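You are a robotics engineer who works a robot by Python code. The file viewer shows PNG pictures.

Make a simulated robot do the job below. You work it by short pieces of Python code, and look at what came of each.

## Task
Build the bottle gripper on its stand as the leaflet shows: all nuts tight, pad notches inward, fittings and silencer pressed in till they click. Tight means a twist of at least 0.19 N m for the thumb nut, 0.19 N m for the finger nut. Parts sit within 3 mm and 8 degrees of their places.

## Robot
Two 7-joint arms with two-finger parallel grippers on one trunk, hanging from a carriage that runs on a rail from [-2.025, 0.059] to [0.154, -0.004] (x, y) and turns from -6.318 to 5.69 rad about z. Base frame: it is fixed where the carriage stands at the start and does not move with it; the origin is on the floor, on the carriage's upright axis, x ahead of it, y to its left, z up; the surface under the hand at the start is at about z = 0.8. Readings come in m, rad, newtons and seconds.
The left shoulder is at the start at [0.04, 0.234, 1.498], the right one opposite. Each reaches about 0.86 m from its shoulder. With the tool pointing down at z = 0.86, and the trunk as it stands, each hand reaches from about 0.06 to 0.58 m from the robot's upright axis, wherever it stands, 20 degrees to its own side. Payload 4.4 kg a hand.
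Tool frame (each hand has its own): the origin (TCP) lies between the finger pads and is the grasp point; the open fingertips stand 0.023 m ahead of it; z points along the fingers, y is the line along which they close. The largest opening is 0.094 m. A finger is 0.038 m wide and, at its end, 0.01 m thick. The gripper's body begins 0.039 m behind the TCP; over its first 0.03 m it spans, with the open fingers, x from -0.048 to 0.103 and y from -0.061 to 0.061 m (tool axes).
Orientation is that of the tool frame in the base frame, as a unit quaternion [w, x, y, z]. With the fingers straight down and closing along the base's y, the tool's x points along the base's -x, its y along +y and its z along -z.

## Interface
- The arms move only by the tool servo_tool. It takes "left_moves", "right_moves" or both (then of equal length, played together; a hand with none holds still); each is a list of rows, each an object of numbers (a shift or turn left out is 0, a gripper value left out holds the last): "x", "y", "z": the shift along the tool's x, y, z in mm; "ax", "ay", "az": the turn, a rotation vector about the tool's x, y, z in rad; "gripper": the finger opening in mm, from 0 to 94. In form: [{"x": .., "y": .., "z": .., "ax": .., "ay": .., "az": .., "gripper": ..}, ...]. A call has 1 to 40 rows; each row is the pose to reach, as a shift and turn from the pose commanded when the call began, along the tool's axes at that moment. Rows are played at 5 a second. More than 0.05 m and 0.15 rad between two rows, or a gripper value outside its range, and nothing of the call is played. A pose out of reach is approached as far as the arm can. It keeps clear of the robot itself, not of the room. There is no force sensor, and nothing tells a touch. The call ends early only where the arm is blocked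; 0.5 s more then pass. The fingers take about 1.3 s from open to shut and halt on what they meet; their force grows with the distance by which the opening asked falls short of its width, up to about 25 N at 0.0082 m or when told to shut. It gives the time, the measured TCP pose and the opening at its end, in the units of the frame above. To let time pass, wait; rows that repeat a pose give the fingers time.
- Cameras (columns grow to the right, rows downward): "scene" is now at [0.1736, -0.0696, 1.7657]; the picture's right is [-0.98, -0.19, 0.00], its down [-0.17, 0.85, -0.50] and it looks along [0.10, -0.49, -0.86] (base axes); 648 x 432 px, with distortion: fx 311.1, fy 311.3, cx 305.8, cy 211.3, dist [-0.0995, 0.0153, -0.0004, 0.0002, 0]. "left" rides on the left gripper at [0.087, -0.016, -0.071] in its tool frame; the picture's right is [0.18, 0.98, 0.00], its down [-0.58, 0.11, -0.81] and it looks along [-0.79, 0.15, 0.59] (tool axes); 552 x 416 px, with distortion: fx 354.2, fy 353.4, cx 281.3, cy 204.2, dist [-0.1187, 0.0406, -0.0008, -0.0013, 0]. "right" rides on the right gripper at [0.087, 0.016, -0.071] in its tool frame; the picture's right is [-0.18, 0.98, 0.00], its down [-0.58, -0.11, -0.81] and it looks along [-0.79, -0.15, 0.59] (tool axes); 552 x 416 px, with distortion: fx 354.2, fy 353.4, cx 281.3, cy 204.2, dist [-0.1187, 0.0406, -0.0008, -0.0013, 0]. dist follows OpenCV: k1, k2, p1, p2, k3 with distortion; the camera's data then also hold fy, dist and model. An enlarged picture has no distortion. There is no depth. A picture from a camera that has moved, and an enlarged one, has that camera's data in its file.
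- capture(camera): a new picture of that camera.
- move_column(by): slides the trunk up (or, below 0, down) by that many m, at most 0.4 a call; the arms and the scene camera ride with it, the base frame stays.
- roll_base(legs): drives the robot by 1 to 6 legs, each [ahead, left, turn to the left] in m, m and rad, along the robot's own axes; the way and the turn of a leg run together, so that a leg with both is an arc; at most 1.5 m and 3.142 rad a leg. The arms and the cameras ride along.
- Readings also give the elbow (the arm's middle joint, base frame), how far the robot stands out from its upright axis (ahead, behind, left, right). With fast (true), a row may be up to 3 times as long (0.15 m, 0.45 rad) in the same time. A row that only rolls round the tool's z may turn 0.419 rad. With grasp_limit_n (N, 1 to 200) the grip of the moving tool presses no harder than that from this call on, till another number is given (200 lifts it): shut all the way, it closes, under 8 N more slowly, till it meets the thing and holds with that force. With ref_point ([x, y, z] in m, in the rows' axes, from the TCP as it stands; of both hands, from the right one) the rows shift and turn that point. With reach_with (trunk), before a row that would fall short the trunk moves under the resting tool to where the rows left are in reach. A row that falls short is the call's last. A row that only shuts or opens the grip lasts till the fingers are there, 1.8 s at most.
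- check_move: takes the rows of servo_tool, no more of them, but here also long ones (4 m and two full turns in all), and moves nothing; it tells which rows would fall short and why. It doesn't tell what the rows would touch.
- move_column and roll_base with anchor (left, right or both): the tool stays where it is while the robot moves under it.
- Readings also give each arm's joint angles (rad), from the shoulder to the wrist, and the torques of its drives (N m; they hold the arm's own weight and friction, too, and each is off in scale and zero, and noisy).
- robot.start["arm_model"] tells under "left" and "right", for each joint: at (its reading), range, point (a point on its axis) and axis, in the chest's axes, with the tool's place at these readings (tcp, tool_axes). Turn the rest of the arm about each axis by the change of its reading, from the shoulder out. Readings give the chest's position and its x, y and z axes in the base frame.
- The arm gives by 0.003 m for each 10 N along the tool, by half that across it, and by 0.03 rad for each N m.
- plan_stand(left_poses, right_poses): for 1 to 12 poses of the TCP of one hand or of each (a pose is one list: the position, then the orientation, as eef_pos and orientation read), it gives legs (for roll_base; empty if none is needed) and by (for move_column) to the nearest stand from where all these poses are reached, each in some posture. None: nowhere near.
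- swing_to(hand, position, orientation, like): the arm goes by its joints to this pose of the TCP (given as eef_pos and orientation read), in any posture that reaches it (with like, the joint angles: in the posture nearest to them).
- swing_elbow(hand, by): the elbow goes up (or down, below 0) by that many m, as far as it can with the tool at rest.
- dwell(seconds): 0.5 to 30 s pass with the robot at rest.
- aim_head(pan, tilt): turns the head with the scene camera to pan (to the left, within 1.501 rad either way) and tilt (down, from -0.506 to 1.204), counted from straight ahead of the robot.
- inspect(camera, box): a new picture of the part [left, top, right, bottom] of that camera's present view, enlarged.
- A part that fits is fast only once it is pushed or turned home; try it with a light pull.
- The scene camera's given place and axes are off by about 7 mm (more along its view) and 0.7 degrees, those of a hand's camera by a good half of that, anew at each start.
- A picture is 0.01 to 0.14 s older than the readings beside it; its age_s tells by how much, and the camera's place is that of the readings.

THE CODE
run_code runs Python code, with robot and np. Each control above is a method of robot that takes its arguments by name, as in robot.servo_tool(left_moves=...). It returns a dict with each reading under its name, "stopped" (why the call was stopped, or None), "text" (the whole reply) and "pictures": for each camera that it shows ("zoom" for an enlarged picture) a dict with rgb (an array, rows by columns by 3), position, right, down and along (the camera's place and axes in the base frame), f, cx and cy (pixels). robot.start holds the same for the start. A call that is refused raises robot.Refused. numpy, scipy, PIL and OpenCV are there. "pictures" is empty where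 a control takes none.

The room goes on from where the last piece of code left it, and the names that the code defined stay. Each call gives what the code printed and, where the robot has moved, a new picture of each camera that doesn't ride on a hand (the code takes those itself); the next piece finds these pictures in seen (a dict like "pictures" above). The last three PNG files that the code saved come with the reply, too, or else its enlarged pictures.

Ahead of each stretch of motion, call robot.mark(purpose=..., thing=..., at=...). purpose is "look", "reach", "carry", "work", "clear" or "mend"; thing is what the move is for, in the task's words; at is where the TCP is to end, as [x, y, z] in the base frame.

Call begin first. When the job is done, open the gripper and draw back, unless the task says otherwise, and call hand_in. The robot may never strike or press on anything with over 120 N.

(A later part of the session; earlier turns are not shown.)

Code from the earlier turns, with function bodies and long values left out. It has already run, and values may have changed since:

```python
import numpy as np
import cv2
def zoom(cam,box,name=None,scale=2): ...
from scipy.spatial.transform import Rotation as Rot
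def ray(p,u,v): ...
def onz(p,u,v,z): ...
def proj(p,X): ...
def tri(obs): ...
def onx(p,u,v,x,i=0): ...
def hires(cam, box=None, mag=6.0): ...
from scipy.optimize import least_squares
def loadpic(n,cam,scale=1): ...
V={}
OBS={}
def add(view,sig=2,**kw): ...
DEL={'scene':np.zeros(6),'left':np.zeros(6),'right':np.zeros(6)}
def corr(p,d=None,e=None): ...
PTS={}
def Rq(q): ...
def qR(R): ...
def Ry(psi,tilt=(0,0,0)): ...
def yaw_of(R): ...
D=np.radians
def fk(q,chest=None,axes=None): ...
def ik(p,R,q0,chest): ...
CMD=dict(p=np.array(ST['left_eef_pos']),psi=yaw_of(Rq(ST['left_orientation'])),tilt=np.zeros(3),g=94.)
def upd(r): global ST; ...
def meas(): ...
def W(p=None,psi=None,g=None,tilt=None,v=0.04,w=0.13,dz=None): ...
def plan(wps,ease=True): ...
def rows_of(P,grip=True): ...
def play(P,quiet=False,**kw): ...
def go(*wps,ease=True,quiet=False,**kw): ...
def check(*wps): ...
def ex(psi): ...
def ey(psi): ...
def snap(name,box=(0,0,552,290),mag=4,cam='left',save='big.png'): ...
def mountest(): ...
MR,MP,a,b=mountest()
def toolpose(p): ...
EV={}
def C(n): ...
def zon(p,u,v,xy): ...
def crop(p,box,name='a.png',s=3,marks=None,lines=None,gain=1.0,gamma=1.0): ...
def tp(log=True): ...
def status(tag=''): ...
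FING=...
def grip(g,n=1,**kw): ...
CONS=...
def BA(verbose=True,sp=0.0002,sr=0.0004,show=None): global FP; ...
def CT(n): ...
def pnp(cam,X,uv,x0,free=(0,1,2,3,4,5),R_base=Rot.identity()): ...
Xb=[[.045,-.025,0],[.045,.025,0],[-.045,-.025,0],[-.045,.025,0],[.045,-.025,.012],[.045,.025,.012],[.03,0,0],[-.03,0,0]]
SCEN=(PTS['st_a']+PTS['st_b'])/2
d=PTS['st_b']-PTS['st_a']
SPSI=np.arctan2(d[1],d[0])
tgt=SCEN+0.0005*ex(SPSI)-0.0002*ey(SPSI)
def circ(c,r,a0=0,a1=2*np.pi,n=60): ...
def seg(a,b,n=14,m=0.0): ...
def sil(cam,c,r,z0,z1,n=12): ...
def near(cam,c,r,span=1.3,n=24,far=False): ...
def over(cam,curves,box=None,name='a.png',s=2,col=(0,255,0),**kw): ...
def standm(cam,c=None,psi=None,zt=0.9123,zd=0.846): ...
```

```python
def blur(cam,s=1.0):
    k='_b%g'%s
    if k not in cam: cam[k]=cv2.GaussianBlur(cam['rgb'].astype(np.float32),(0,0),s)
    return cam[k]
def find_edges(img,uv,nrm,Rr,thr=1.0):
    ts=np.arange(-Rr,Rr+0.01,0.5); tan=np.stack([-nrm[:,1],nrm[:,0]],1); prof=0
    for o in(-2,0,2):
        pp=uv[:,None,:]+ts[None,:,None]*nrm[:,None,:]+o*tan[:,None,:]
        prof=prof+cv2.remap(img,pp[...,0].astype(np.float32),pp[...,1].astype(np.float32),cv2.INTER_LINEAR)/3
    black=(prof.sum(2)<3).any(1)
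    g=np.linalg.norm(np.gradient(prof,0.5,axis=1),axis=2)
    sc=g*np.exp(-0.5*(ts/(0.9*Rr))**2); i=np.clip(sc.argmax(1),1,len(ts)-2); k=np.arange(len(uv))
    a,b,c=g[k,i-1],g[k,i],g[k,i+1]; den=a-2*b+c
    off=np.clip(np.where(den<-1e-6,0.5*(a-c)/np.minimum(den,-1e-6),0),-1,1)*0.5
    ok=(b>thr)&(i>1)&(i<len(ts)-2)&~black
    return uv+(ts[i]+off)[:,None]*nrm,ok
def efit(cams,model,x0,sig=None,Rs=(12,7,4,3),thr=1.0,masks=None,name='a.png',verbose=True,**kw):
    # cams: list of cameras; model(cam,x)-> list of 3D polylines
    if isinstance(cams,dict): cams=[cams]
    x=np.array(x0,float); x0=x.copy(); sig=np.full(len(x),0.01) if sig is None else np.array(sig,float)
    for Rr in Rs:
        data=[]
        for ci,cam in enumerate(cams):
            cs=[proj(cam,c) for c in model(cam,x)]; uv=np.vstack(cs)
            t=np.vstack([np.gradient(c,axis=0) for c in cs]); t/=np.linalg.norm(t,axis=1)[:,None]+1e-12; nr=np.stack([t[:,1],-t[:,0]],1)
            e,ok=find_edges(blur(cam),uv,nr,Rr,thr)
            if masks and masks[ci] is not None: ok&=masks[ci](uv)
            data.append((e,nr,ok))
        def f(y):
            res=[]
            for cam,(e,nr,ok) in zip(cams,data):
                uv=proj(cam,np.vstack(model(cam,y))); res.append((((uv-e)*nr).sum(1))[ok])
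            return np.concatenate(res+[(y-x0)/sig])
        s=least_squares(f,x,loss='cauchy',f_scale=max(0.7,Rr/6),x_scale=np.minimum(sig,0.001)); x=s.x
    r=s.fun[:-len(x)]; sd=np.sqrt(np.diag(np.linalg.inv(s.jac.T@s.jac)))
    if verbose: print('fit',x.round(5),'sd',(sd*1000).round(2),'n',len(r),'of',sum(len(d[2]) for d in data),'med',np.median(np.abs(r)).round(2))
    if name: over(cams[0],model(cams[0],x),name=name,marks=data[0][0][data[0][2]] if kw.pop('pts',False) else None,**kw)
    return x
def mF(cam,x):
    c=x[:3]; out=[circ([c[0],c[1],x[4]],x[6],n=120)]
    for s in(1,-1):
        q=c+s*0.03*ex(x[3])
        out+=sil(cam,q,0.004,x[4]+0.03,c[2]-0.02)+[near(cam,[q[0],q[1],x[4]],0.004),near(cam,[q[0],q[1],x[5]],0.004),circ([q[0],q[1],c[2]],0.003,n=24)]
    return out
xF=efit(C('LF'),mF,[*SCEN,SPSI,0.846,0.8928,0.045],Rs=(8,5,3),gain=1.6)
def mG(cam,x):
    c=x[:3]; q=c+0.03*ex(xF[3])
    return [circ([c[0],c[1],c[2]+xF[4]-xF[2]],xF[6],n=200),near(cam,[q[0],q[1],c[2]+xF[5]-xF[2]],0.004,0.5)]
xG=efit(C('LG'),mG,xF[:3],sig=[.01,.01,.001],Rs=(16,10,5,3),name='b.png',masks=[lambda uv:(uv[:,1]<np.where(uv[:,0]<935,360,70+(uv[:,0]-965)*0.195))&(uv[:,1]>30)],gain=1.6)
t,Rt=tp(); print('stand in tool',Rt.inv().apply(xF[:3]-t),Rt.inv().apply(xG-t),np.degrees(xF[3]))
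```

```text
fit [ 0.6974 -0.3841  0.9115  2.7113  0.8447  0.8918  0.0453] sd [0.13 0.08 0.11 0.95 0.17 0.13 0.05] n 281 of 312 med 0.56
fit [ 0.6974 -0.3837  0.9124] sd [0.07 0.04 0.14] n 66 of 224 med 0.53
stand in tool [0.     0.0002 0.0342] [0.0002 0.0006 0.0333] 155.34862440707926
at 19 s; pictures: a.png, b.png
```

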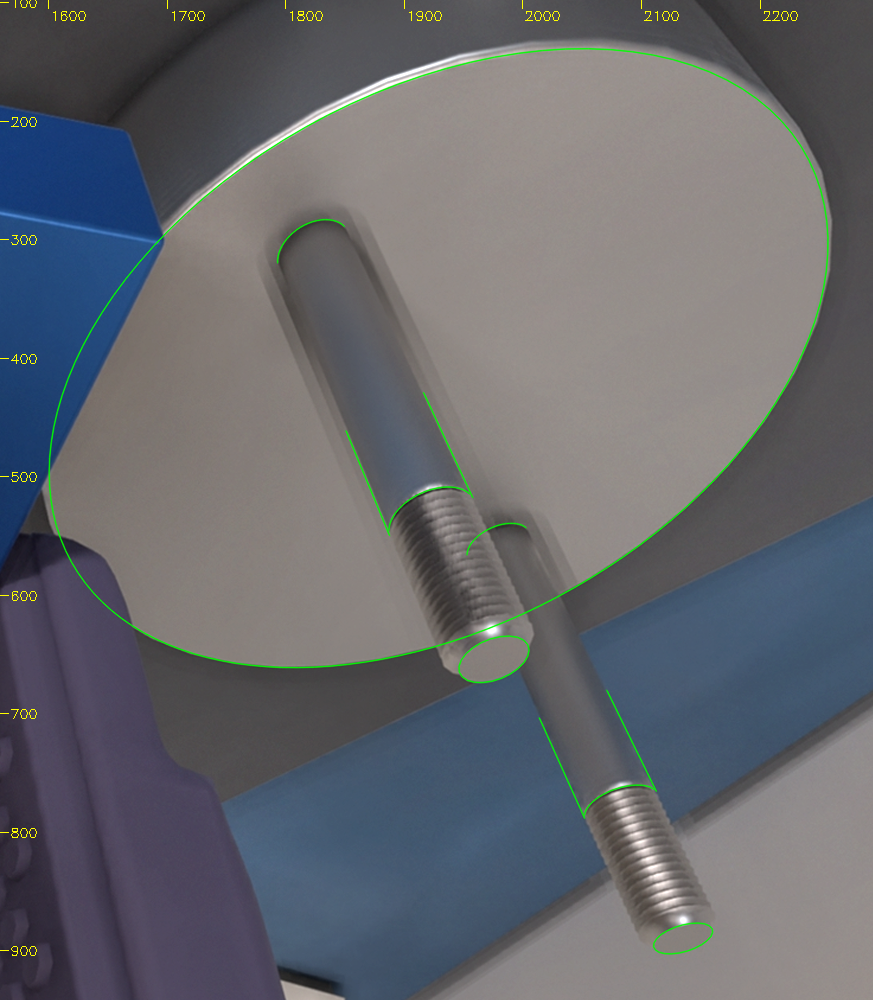

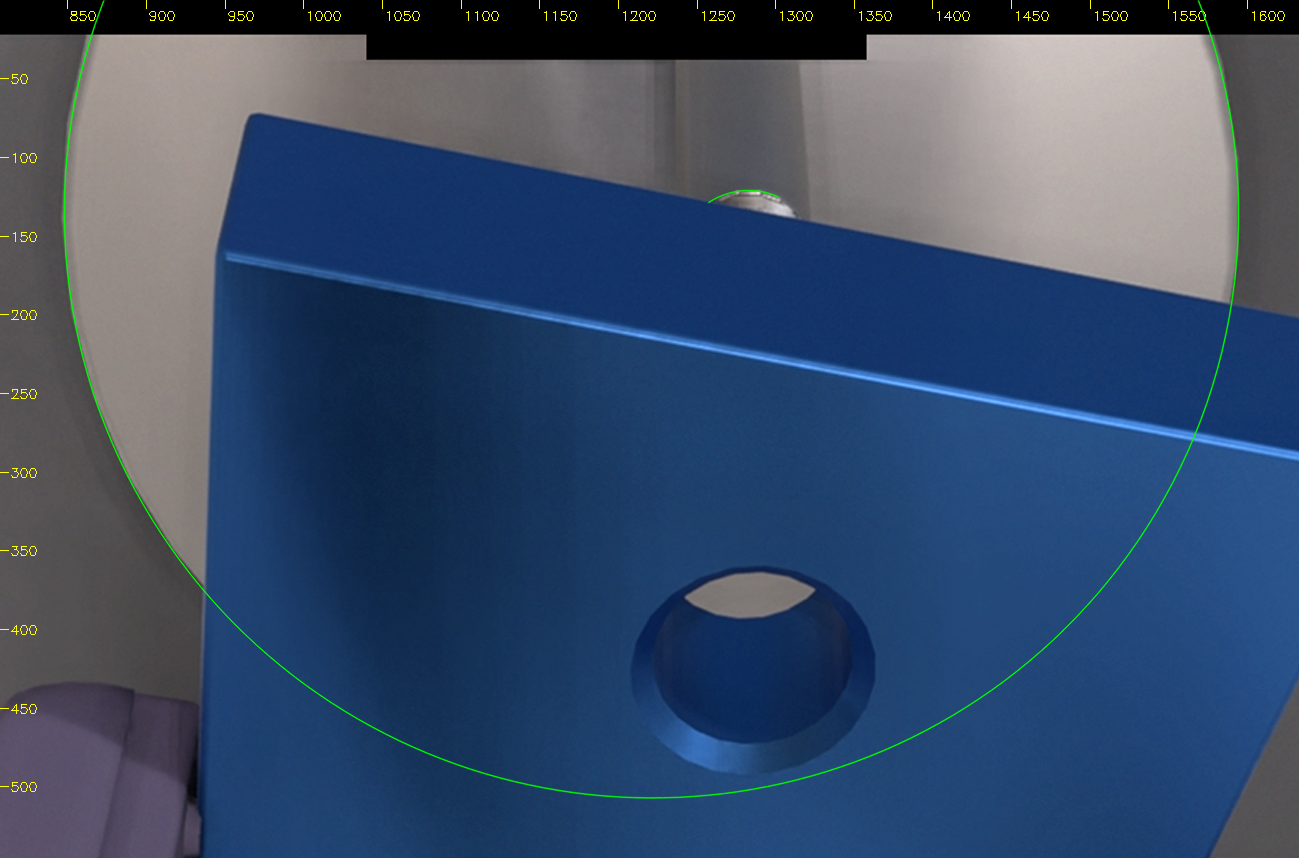

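```python
SCEN=np.array([0.6974,-0.3839,0.912]); SPSI=xF[3]
go(W(CMD['p']+0.0005*ex(SPSI)+0.0002*ey(SPSI)+[0,0,-0.018],v=0.005))
def look(name,box=(0,0,552,290),mag=2,save='a.png'): return snap(name,box,mag,save=save)
look('LH');
```

```text
t=20.9 pos=[ 0.6966 -0.3847  0.9286] err_mm=[ 0.98 -2.51  1.03] psi=155.4 dpsi=-0.08 tilt=[-0.0011 -0.0014] w=0.0495
   q=[-0.531, 0.946, 0.319, 1.637, 1.005, -1.34, 1.201] tau=[3.84, 21.3, 9.45, 6.19, 0.5, 0.14, -0.04] stop=None
LH (633, 1200, 3)
at 21 s; pictures: scene, a.png
```

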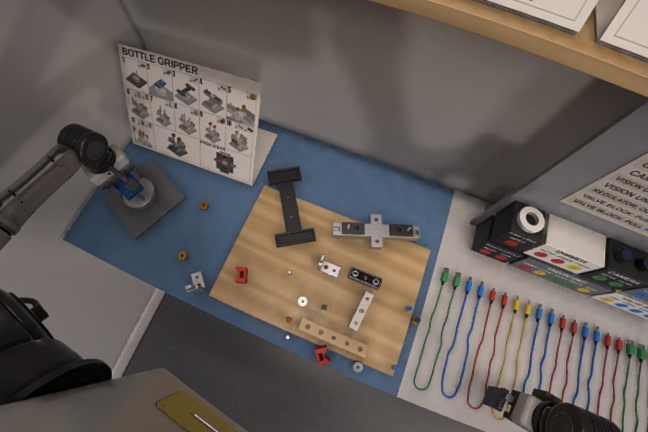

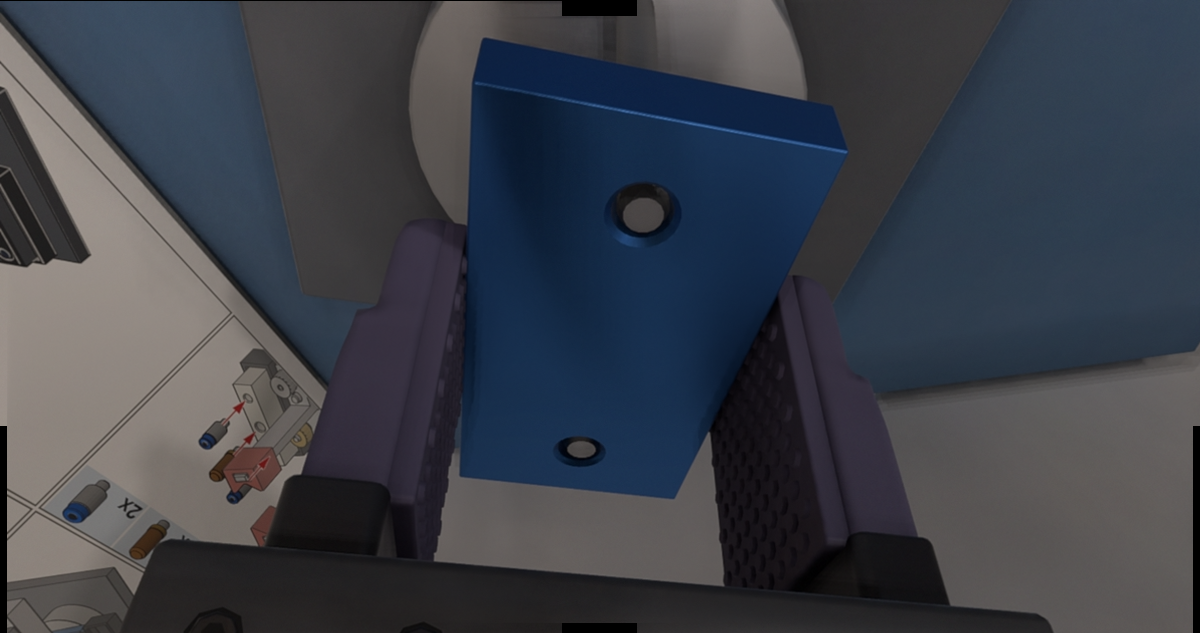

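```python
go(W([CMD['p'][0]+0.0005,CMD['p'][1]+0.0008,0.884],v=0.015),W([CMD['p'][0]+0.0005,CMD['p'][1]+0.0008,0.8745],v=0.006))
robot.mark(purpose='clear',thing='blue plate',at=[0.68,-0.39,0.955])
grip(64)
snap('LI');
```

```text
t=22.4 pos=[ 0.6967 -0.383   0.8764] err_mm=[ 0.64 -1.63  1.9 ] psi=155.4 dpsi=-0.23 tilt=[-0.0025 -0.0029] w=0.0495
   q=[-0.435, 0.888, 0.202, 1.503, 0.948, -1.257, 1.145] tau=[4.09, 20.94, 7.55, 5.61, 0.47, -0.07, -0.07] stop=None
 t=23.2 pos=[ 0.6962 -0.3844  0.8765] err_mm=[ 0.15 -3.06  2.01] psi=155.4 dpsi=-0.20 tilt=[-0.0022 -0.0043] w=0.0648
   q=[-0.435, 0.887, 0.201, 1.504, 0.944, -1.257, 1.147] tau=[3.52, 23.03, 9.2, 4.23, 0.16, -0.01, -0.17] stop=None
LI (1271, 2402, 3)
at 23 s; pictures: scene
```

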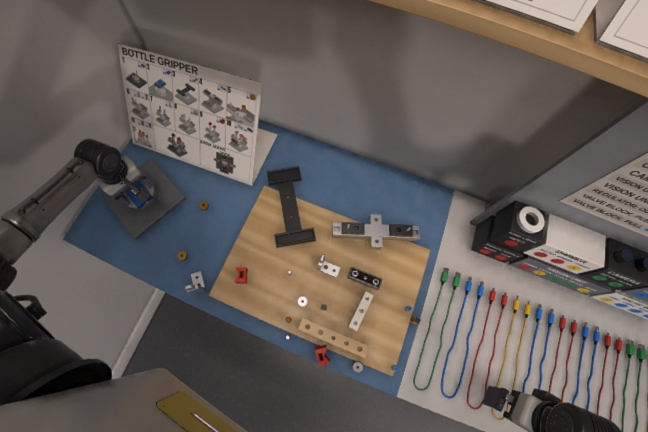

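View /workdir/runs/start0/big.png

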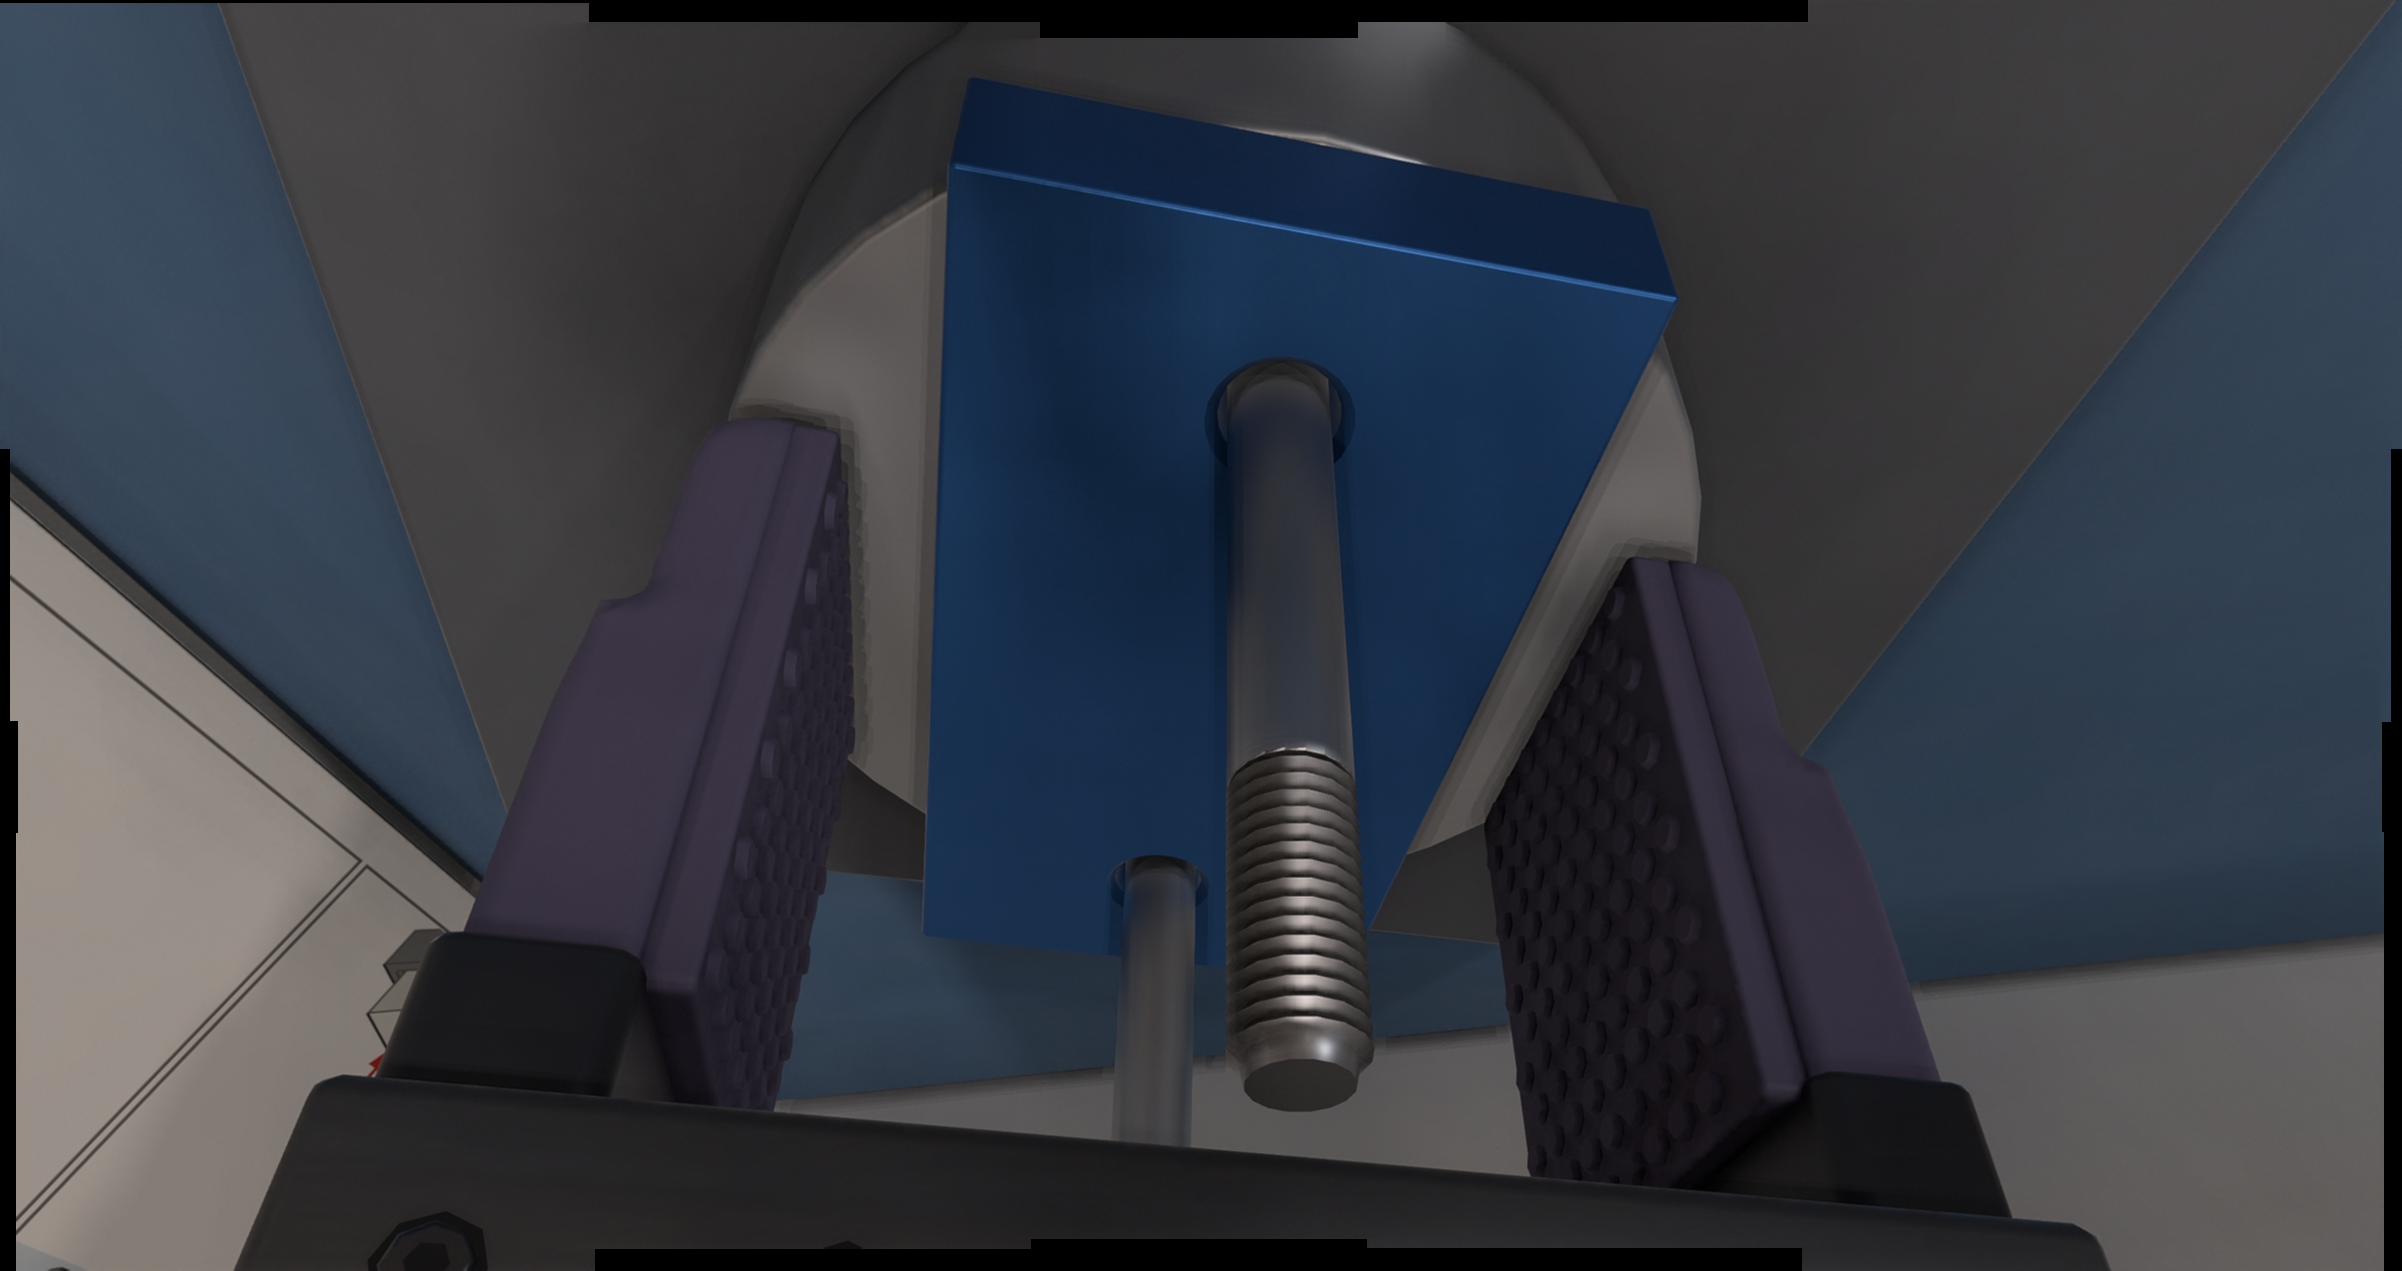

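```python
def boxe(c,psi,L,Wd,z,which='nfLR',n=14,m=0.08):
    c=np.array([c[0],c[1],z]); X=ex(psi)*L/2; Y=ey(psi)*Wd/2
    E={'n':(c+X-Y,c+X+Y),'f':(c-X-Y,c-X+Y),'L':(c-X-Y,c+X-Y),'R':(c-X+Y,c+X+Y)}
    return [seg(*E[k],n,m) for k in which]
def mI(cam,x):
    c=x[:3]; out=[]
    q=c+0.03*ex(x[3]); out+=sil(cam,q,0.004,c[2]-0.045,c[2]-0.003,20)+[near(cam,[q[0],q[1],c[2]-0.0197],0.004),circ([q[0],q[1],c[2]],0.003,n=24)]
    q=c-0.03*ex(x[3]); out+=sil(cam,q,0.004,c[2]-0.05,c[2]-0.025)
    out+=[circ([c[0],c[1],c[2]-0.0668],0.0453,n=200)]
    return out
xI=efit(C('LI'),mI,[*SCEN,SPSI],Rs=(16,10,5,3),name='b.png',gain=1.6)
hc=(PTS['h_hn']+PTS['h_hf'])/2; d=PTS['h_hn']-PTS['h_hf']; hpsi=np.arctan2(d[1],d[0]); print(hc,np.degrees(hpsi))
go(W(dz=0.05,v=0.03),W([0.66,-0.393,0.95]),W([0.42,-0.44,0.945],D(133),g=60),W(np.array([hc[0],hc[1],0.885])+0.025*ex(hpsi),hpsi,g=56),quiet=True) if False else None
robot.mark(purpose='reach',thing='black carrier',at=[float(hc[0]),float(hc[1]),0.832])
go(W(dz=0.055,v=0.03),W([0.66,-0.393,0.95]),W([0.42,-0.44,0.945],D(133),g=60),W(np.array([hc[0],hc[1],0.885])+0.025*ex(hpsi),hpsi,g=56))
snap('LJ');
```

```text
fit [ 0.6974 -0.3848  0.9128  2.6982] sd [0.04 0.02 0.04 0.85] n 180 of 312 med 0.97
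[ 0.2879 -0.5087  0.815 ] 121.36145929005292
 t=27.1 pos=[ 0.2747 -0.4887  0.8849] err_mm=[-0.17 -1.37 -0.06] psi=121.4 dpsi=-0.00 tilt=[-0.0031 -0.0025] w=0.0566
   q=[0.297, 0.445, -0.604, 1.632, 0.525, -1.632, 1.309] tau=[18.47, 5.6, 5.95, 8.01, 0.08, 0.01, -0.06] stop=None
LJ (1271, 2402, 3)
at 27 s; pictures: scene, b.png
```

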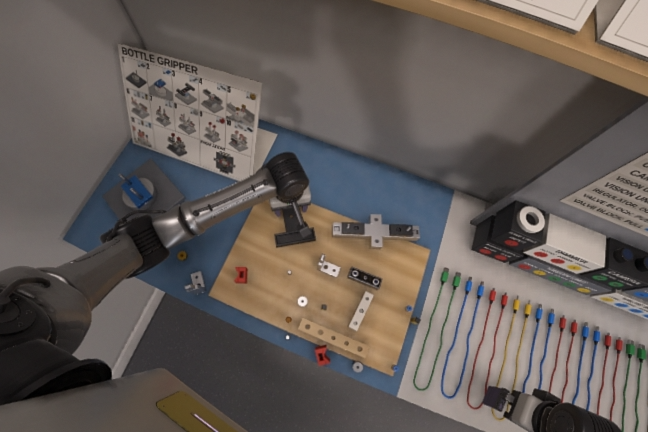

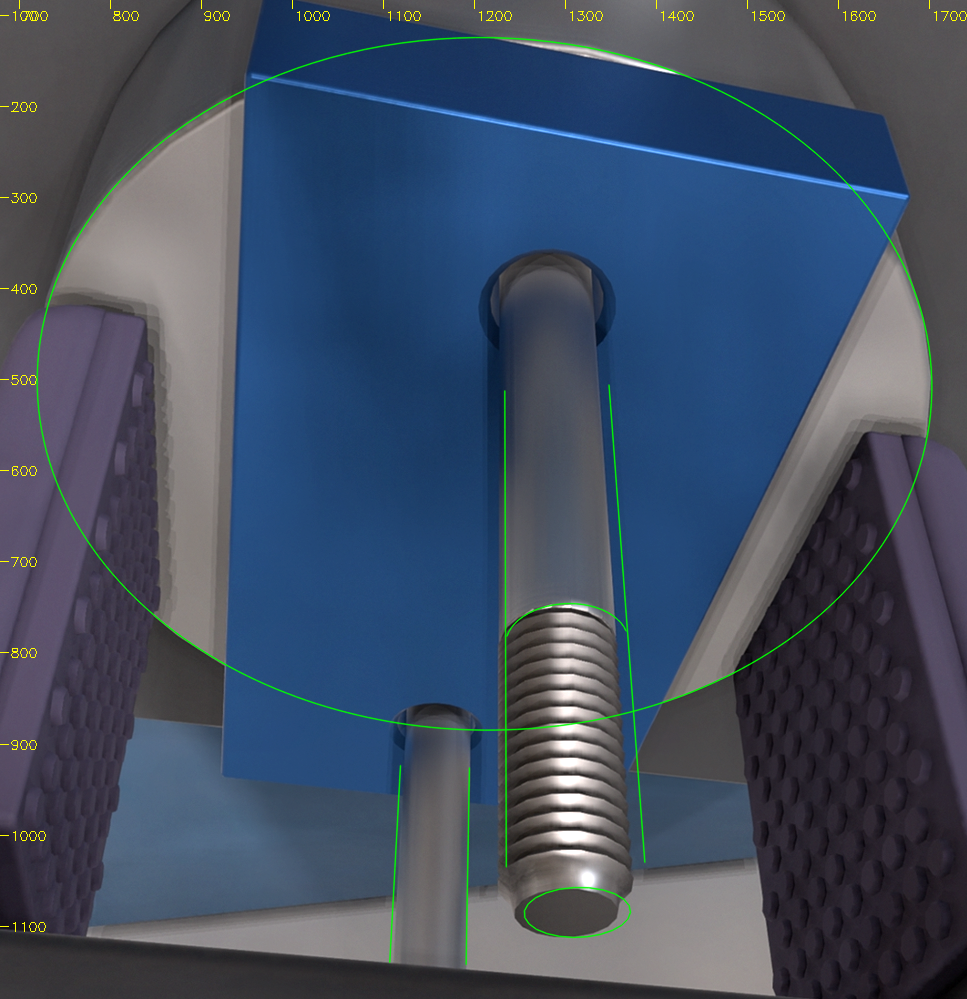

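View /workdir/runs/start0/big.png

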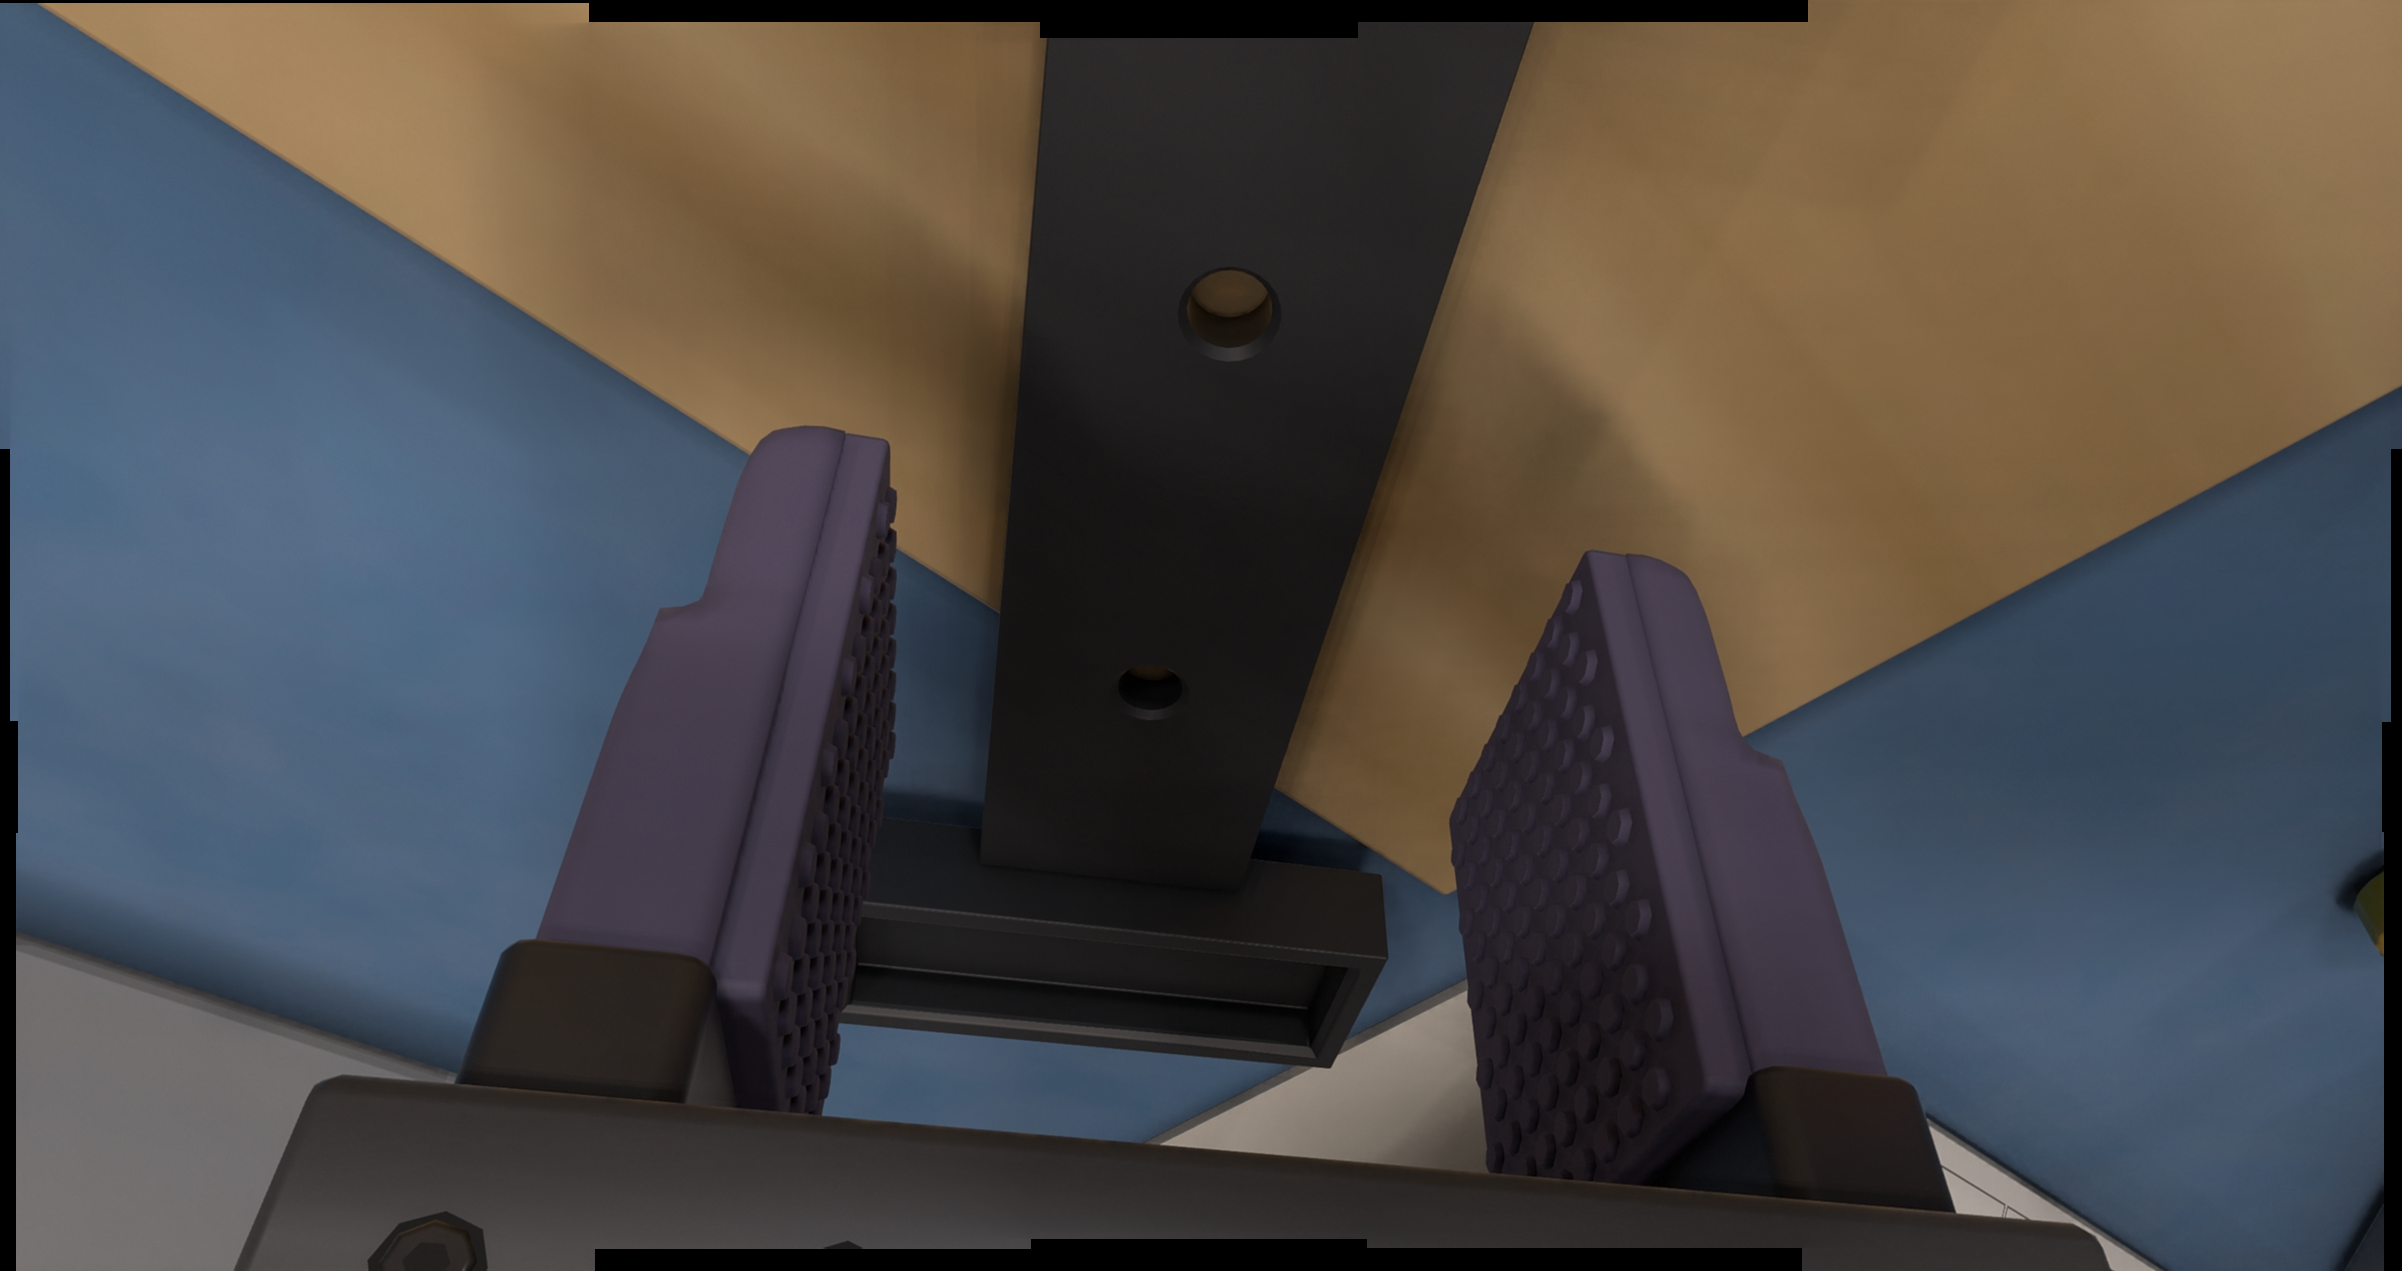

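```python
print('pred LD,LE',proj(C('LD'),PTS['fn1']),proj(C('LE'),PTS['fn1']),proj(C('LD'),PTS['f1_hd']),proj(C('LE'),PTS['f1_hd']))
def shift(a,b,u,v,r=60):
    A=V[a]['rgb'][v-r:v+r,u-r:u+r].astype(np.float32).mean(2); B=V[b]['rgb'][v-r:v+r,u-r:u+r].astype(np.float32).mean(2)
    return np.round(cv2.phaseCorrelate(A,B,cv2.createHanningWindow((2*r,2*r),cv2.CV_32F))[0],2)
print('seen',shift('LD','LE',181,784),shift('LD','LE',178,1147,40))
add('LJ',h_hn=(1229.5,314),h_hf=(1150.5,691),h_fpn=(1388,958),h_fpf=(1331,1068),mat_fp=(1446,894),h_fpnb=(1381,875))
add('SC',h_fpnb=(1161,242))
add('LG',st_c1=(634,518),bench_fl=(2350,642))
V['LH2']=dict(V['LH']); add('LH',1,st_c1=(303,294),st_b=(643,215),st_a=(581,448.5))
add('LI',3,st_b=(1301,1085))
FING+=[('LJ',.0562,-1,'ft',888,440),('LJ',.0562,1,'ft',1588,551),('LJ',.0562,1,'bt',1450,819)]
BA(show=('st_','h_','mat','bench'),sp=0.0004,sr=0.0008)
```

```text
pred LD,LE [[181.488  779.6709]] [[185.8239 779.8964]] [[ 178.2726 1143.8411]] [[ 181.3515 1142.8633]]
seen [3.42 0.6 ] [ 1.84 -0.94]
cost 54.63182024701861 n 398 {'scene': array([  3.89,   1.76,  13.38,  -4.77,   3.84, -10.66]), 'left': array([ 0.39, -3.07, -3.89, -8.38, -2.3 , -3.42]), 'right': array([ 2.98,  2.52,  0.3 , -2.86,  3.06,  0.71])} sd left [0.21 0.62 0.86 1.84 1.64 1.14] fing [ 0.0186  0.0225 -0.0281  0.0007]
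LA [ 0.35  0.36  0.08  0.15 -0.83  0.04]
LB [-0.12 -0.53  0.28 -0.19  0.02 -0.39]
LC [-0.46 -0.44 -0.16 -0.25  0.46  1.14]
LD [ 0.23  0.2  -0.1   0.37 -0.27 -0.46]
LF [ 0.06 -0.21  0.03 -0.2   0.01 -0.08]
LG [-0.03 -0.21  0.11 -0.24 -0.02 -0.09]
LH [ 0.17  0.22  0.17  0.18 -0.11  0.08]
LI [-0.13  0.56 -0.75  0.06  0.11  0.08]
LJ [-0.33  0.01 -0.08  0.01  0.09 -0.3 ]
SA [-0.03  0.02  0.14  0.07 -0.04  0.02]
SC [-0.01 -0.    0.01  0.07  0.16  0.38]
l10 [ 0.14  0.02  0.07 -0.04 -0.26  0.13]
h_hn [ 0.2725 -0.4839  0.815 ] [0.6 0.7 1.2] [('LA', 0.6), ('SA', 0.7), ('LB', 0.5), ('SC', 1.4), ('LJ', 1.1)]
h_hf [ 0.3037 -0.5351  0.815 ] [0.7 0.8 1.2] [('LA', 1.3), ('SA', 0.6), ('LB', 0.1), ('SC', 0.3), ('LJ', 0.1)]
mat_fp [ 0.3815 -0.5458  0.8079] [0.9 0.8 1.1] [('LA', 1.1), ('SA', 0.6), ('SC', 1.5), ('LJ', 1.3)]
h_nmf [ 0.2022 -0.4721  0.8252] [0.7 0.9 1.4] [('LA', 0.4), ('SA', 0.8), ('LB', 1.2), ('SC', 0.3), ('s12', 2.3)]
h_nmn [ 0.1856 -0.4445  0.823 ] [0.7 1.  2.1] [('LA', 1.3), ('SA', 0.7), ('SC', 0.4), ('s12', 1.6)]
h_nmnb [ 0.1848 -0.4437  0.8079] [0.5 0.8 1.1] [('LA', 0.6), ('SA', 0.3), ('SC', 0.4), ('s12', 0.9)]
h_fmf [ 0.3068 -0.6324  0.8258] [0.9 1.3 1.5] [('LA', 0.3), ('SA', 0.3), ('LB', 0.2), ('SC', 0.3)]
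h_fmn [ 0.2874 -0.6004  0.825 ] [0.9 1.2 1.5] [('LA', 1.0), ('SA', 0.4), ('LB', 0.8), ('SC', 0.2)]
h_fpf [ 0.3889 -0.5834  0.8252] [1.1 1.1 1.4] [('LA', 0.7), ('SA', 1.0), ('SC', 0.4), ('LJ', 0.8)]
h_fpn [ 0.37   -0.5514  0.8237] [1.2 1.1 1.5] [('LA', 0.9), ('SA', 1.2), ('SC', 2.2), ('LJ', 1.6)]
h_fmnb [ 0.2869 -0.6001  0.808 ] [0.8 1.  1.1] [('LA', 0.1), ('SA', 0.3), ('LB', 0.4), ('SC', 0.1)]
st_a [ 0.7243 -0.3968  0.9119] [0.8 0.5 1.1] [('SA', 0.6), ('s14', 1.1), ('SC', 1.2), ('LF', 1.5), ('LH', 0.7)]
st_b [ 0.6698 -0.3718  0.912 ] [0.7 0.4 1.1] [('SA', 0.5), ('s14', 0.8), ('SC', 1.7), ('LF', 0.6), ('LH', 0.1), ('LI', 1.5)]
st_c1 [ 0.7405 -0.5016  0.8182] [1.7 1.5 2.4] [('SA', 0.6), ('s14', 1.1), ('SC', 1.3), ('LG', 1.1), ('LH', 0.5)]
st_c2 [ 0.8169 -0.341   0.8147] [3.8 1.3 5.1] [('SA', 0.3), ('s14', 0.8), ('SC', 1.7)]
st_c3 [ 0.6562 -0.267   0.8122] [3.1 1.  5.4] [('SA', 1.3), ('s14', 1.7), ('SC', 1.7)]
st_c4 [ 0.5802 -0.4287  0.817 ] [2.8 2.  5.9] [('SA', 0.7), ('s14', 0.4), ('SC', 1.0)]
bench_fl [ 0.8693 -0.1829  0.799 ] [1.4 0.9 1.6] [('SA', 0.5), ('s4', 0.2), ('LG', 0.2)]
h_npn [ 0.2771 -0.3888  0.8251] [0.6 1.2 1.3] [('SC', 1.5), ('LC', 0.6)]
h_npnb [ 0.2769 -0.388   0.808 ] [0.6 1.  1.1] [('SC', 0.6), ('LC', 0.3)]
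mat_np [ 0.3916 -0.2075  0.808 ] [0.7 0.6 1. ] [('SC', 0.5), ('LC', 0.3), ('s3', 0.6)]
st_bb [ 0.6698 -0.3718  0.8456] [0.7 0.5 1.3] [('LF', 1.1), ('SC', 0.1), ('s14', 1.6)]
st_ab [ 0.7243 -0.3968  0.8456] [0.8 0.5 1.3] [('LF', 3.9), ('SC', 1.4), ('s14', 2.6)]
h_fpnb [ 0.3688 -0.5502  0.8074] [1.8 1.6 2. ] [('LJ', 0.6), ('SC', 2.1)]
at 27 s; pictures: none, as the robot has not moved
```

```python
cj=C('LJ'); a=onz(cj,1229.5,314,0.815); b=onz(cj,1150.5,691,0.815); hc=(a+b)/2; print(a,b,np.linalg.norm(a-b))
e=[onz(cj,*q,0.815) for q in[(1046,45),(981,862),(1532,25),(1242,892)]]
hpsi=np.mean([np.arctan2(*(e[0]-e[1])[[1,0]]),np.arctan2(*(e[2]-e[3])[[1,0]])]); print(np.degrees(hpsi),[(q-hc)@ey(hpsi) for q in e],[(q-hc)@ex(hpsi) for q in e])
go(W([hc[0],hc[1]+0.0012,0.85],hpsi,v=0.03),W([hc[0],hc[1]+0.0012,0.8312],v=0.012))
look('LK');
```

```text
[ 0.2729 -0.4841  0.815 ] [ 0.3042 -0.5352  0.815 ] 0.05989633985735751
121.59710496764927 [np.float64(-0.021784152968962835), np.float64(-0.021996940662943054), np.float64(0.022008500285439988), np.float64(0.022238175673332184)] [np.float64(0.05377203327778524), np.float64(-0.07552033020500827), np.float64(0.06360339313365004), np.float64(-0.0759501363912934)]
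 t=28.5 pos=[ 0.2877 -0.5081  0.8315] err_mm=[-0.88  0.33  0.34] psi=121.6 dpsi=-0.29 tilt=[-0.0025 -0.0032] w=0.0566
   q=[0.318, 0.412, -0.609, 1.415, 0.511, -1.475, 1.218] tau=[19.16, 5.8, 5.43, 8.12, 0.05, 0.04, 0.01] stop=None
LK (633, 1200, 3)
at 29 s; pictures: scene, a.png
```

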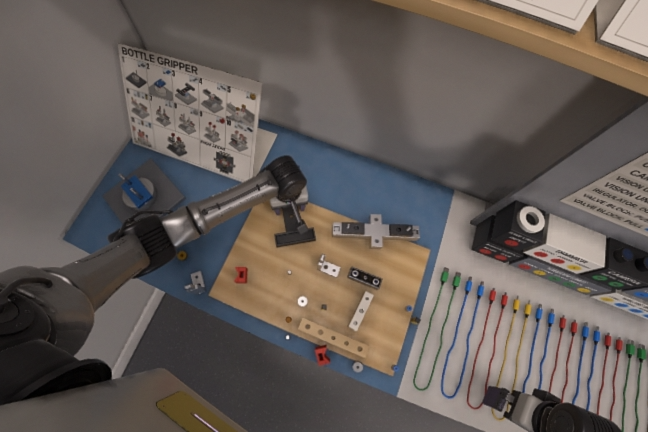

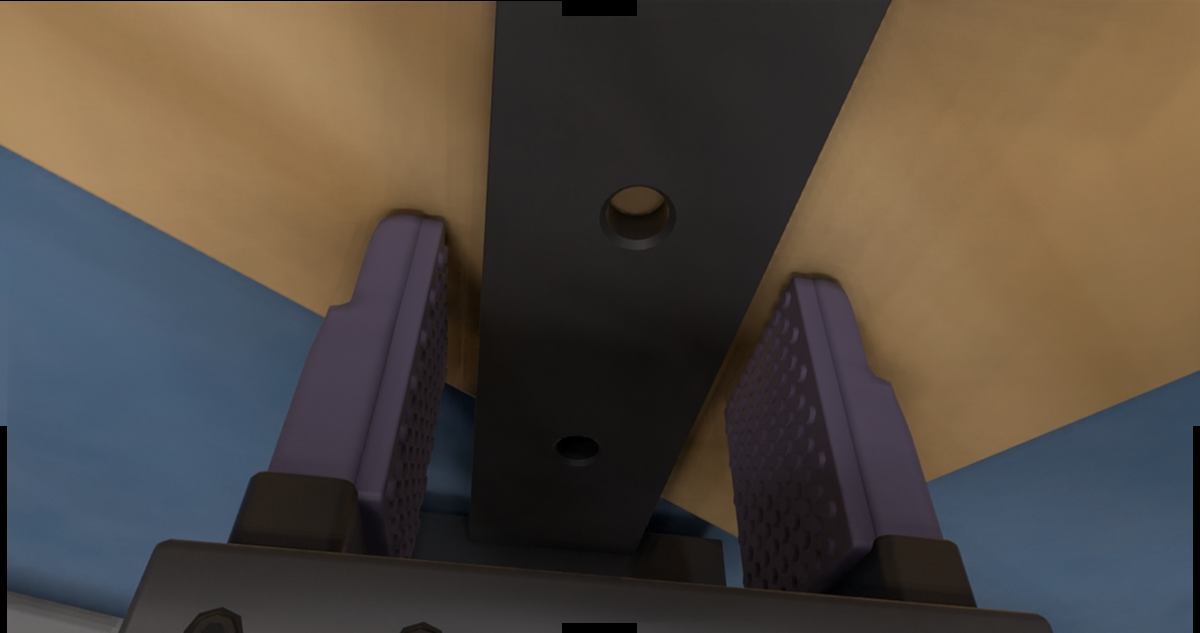

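```python
grip(0)
robot.mark(purpose='carry',thing='black carrier',at=[0.6974,-0.384,0.882])
go(W(dz=0.03,v=0.02),W([0.31,-0.475,0.925]),W([0.42,-0.42,0.955],D(133)))
snap('LL',save=None)
def mH(cam,x):
    R=Rot.from_rotvec(x[3:6]); T=lambda P:R.apply(P)+x[:3]
    out=[circ([s*0.03,0,0],0.0056,n=40) for s in(1,-1)]+[seg([-0.07,s*0.022,0],[0.06,s*0.022,0],40) for s in(1,-1)]
    return [T(o) for o in out]
xH=efit(CT('LL'),mH,[-0.0017,0,0.0165,0,0,0],sig=[.01,.01,.01,.01,.05,.05],Rs=(16,10,5,3),thr=0.5,gain=2.5,gamma=0.7)
```

```text
t=29.9 pos=[ 0.2885 -0.5083  0.832 ] err_mm=[-0.09  0.17  0.82] psi=121.6 dpsi=0.08 tilt=[-0.0044 -0.0039] w=0.0434
   q=[0.318, 0.41, -0.609, 1.415, 0.51, -1.475, 1.223] tau=[18.24, 6.47, 5.72, 8.27, -0.02, 0.12, 0.0] stop=None
 t=32.0 pos=[ 0.4214 -0.4215  0.9552] err_mm=[ 1.44 -1.52  0.19] psi=133.0 dpsi=0.12 tilt=[-0.0007  0.0033] w=0.0434
   q=[-0.035, 0.771, -0.276, 2.03, 0.73, -1.688, 1.456] tau=[11.5, 14.97, 7.97, 6.95, 0.06, 0.06, -0.06] stop=None
LL (1271, 2402, 3)
fit [-0.0009  0.0001  0.0171  0.0173  0.0025  0.0039] sd [0.07 0.02 0.07 4.35 0.95 0.43] n 150 of 160 med 0.37
at 32 s; pictures: scene, a.png
```

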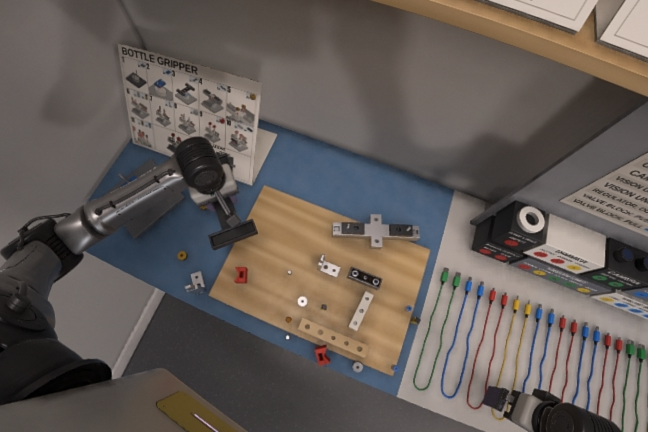

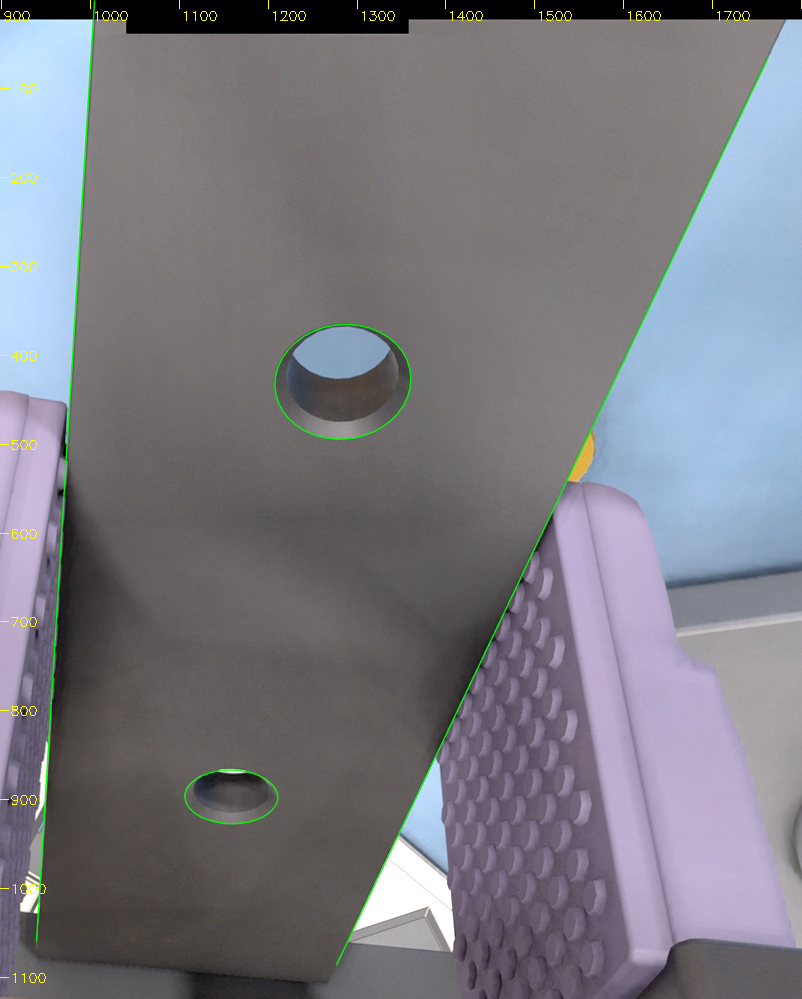

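```python
SCEN=np.array([0.6974,-0.3840,0.912])
tgt=SCEN+0.0009*ex(SPSI)-0.0001*ey(SPSI); tgt[2]=0.912+0.0235+0.005; tps=SPSI+0.0039
go(W([0.60,-0.385,0.955],D(150)),W(tgt+[-0.008,0.0015,0.010],tps),W(tgt+[-0.001,0.0017,0],tps+0.002,v=0.012))
t,Rt=tp(); print('off',(t-tgt)*1000,np.degrees(yaw_of(Rt)-tps))
snap('LM',save=None)
over(C('LM'),standm(C('LM'),zt=0.912,zd=0.857),[700,0,1900,1100],'a.png',0.9,gain=2);
```

```text
t=34.4 pos=[ 0.6972 -0.3836  0.9405] err_mm=[ 1.61 -1.57 -0.04] psi=155.7 dpsi=-0.35 tilt=[ 0.0008 -0.001 ] w=0.0434
   q=[-0.562, 0.969, 0.342, 1.665, 1.028, -1.349, 1.22] tau=[4.31, 21.9, 10.2, 4.7, 0.06, 0.1, -0.06] stop=None
off [ 0.6137  0.1335 -0.0363] -0.23565181889050796
LM (1271, 2402, 3)
at 34 s; pictures: scene, a.png
```

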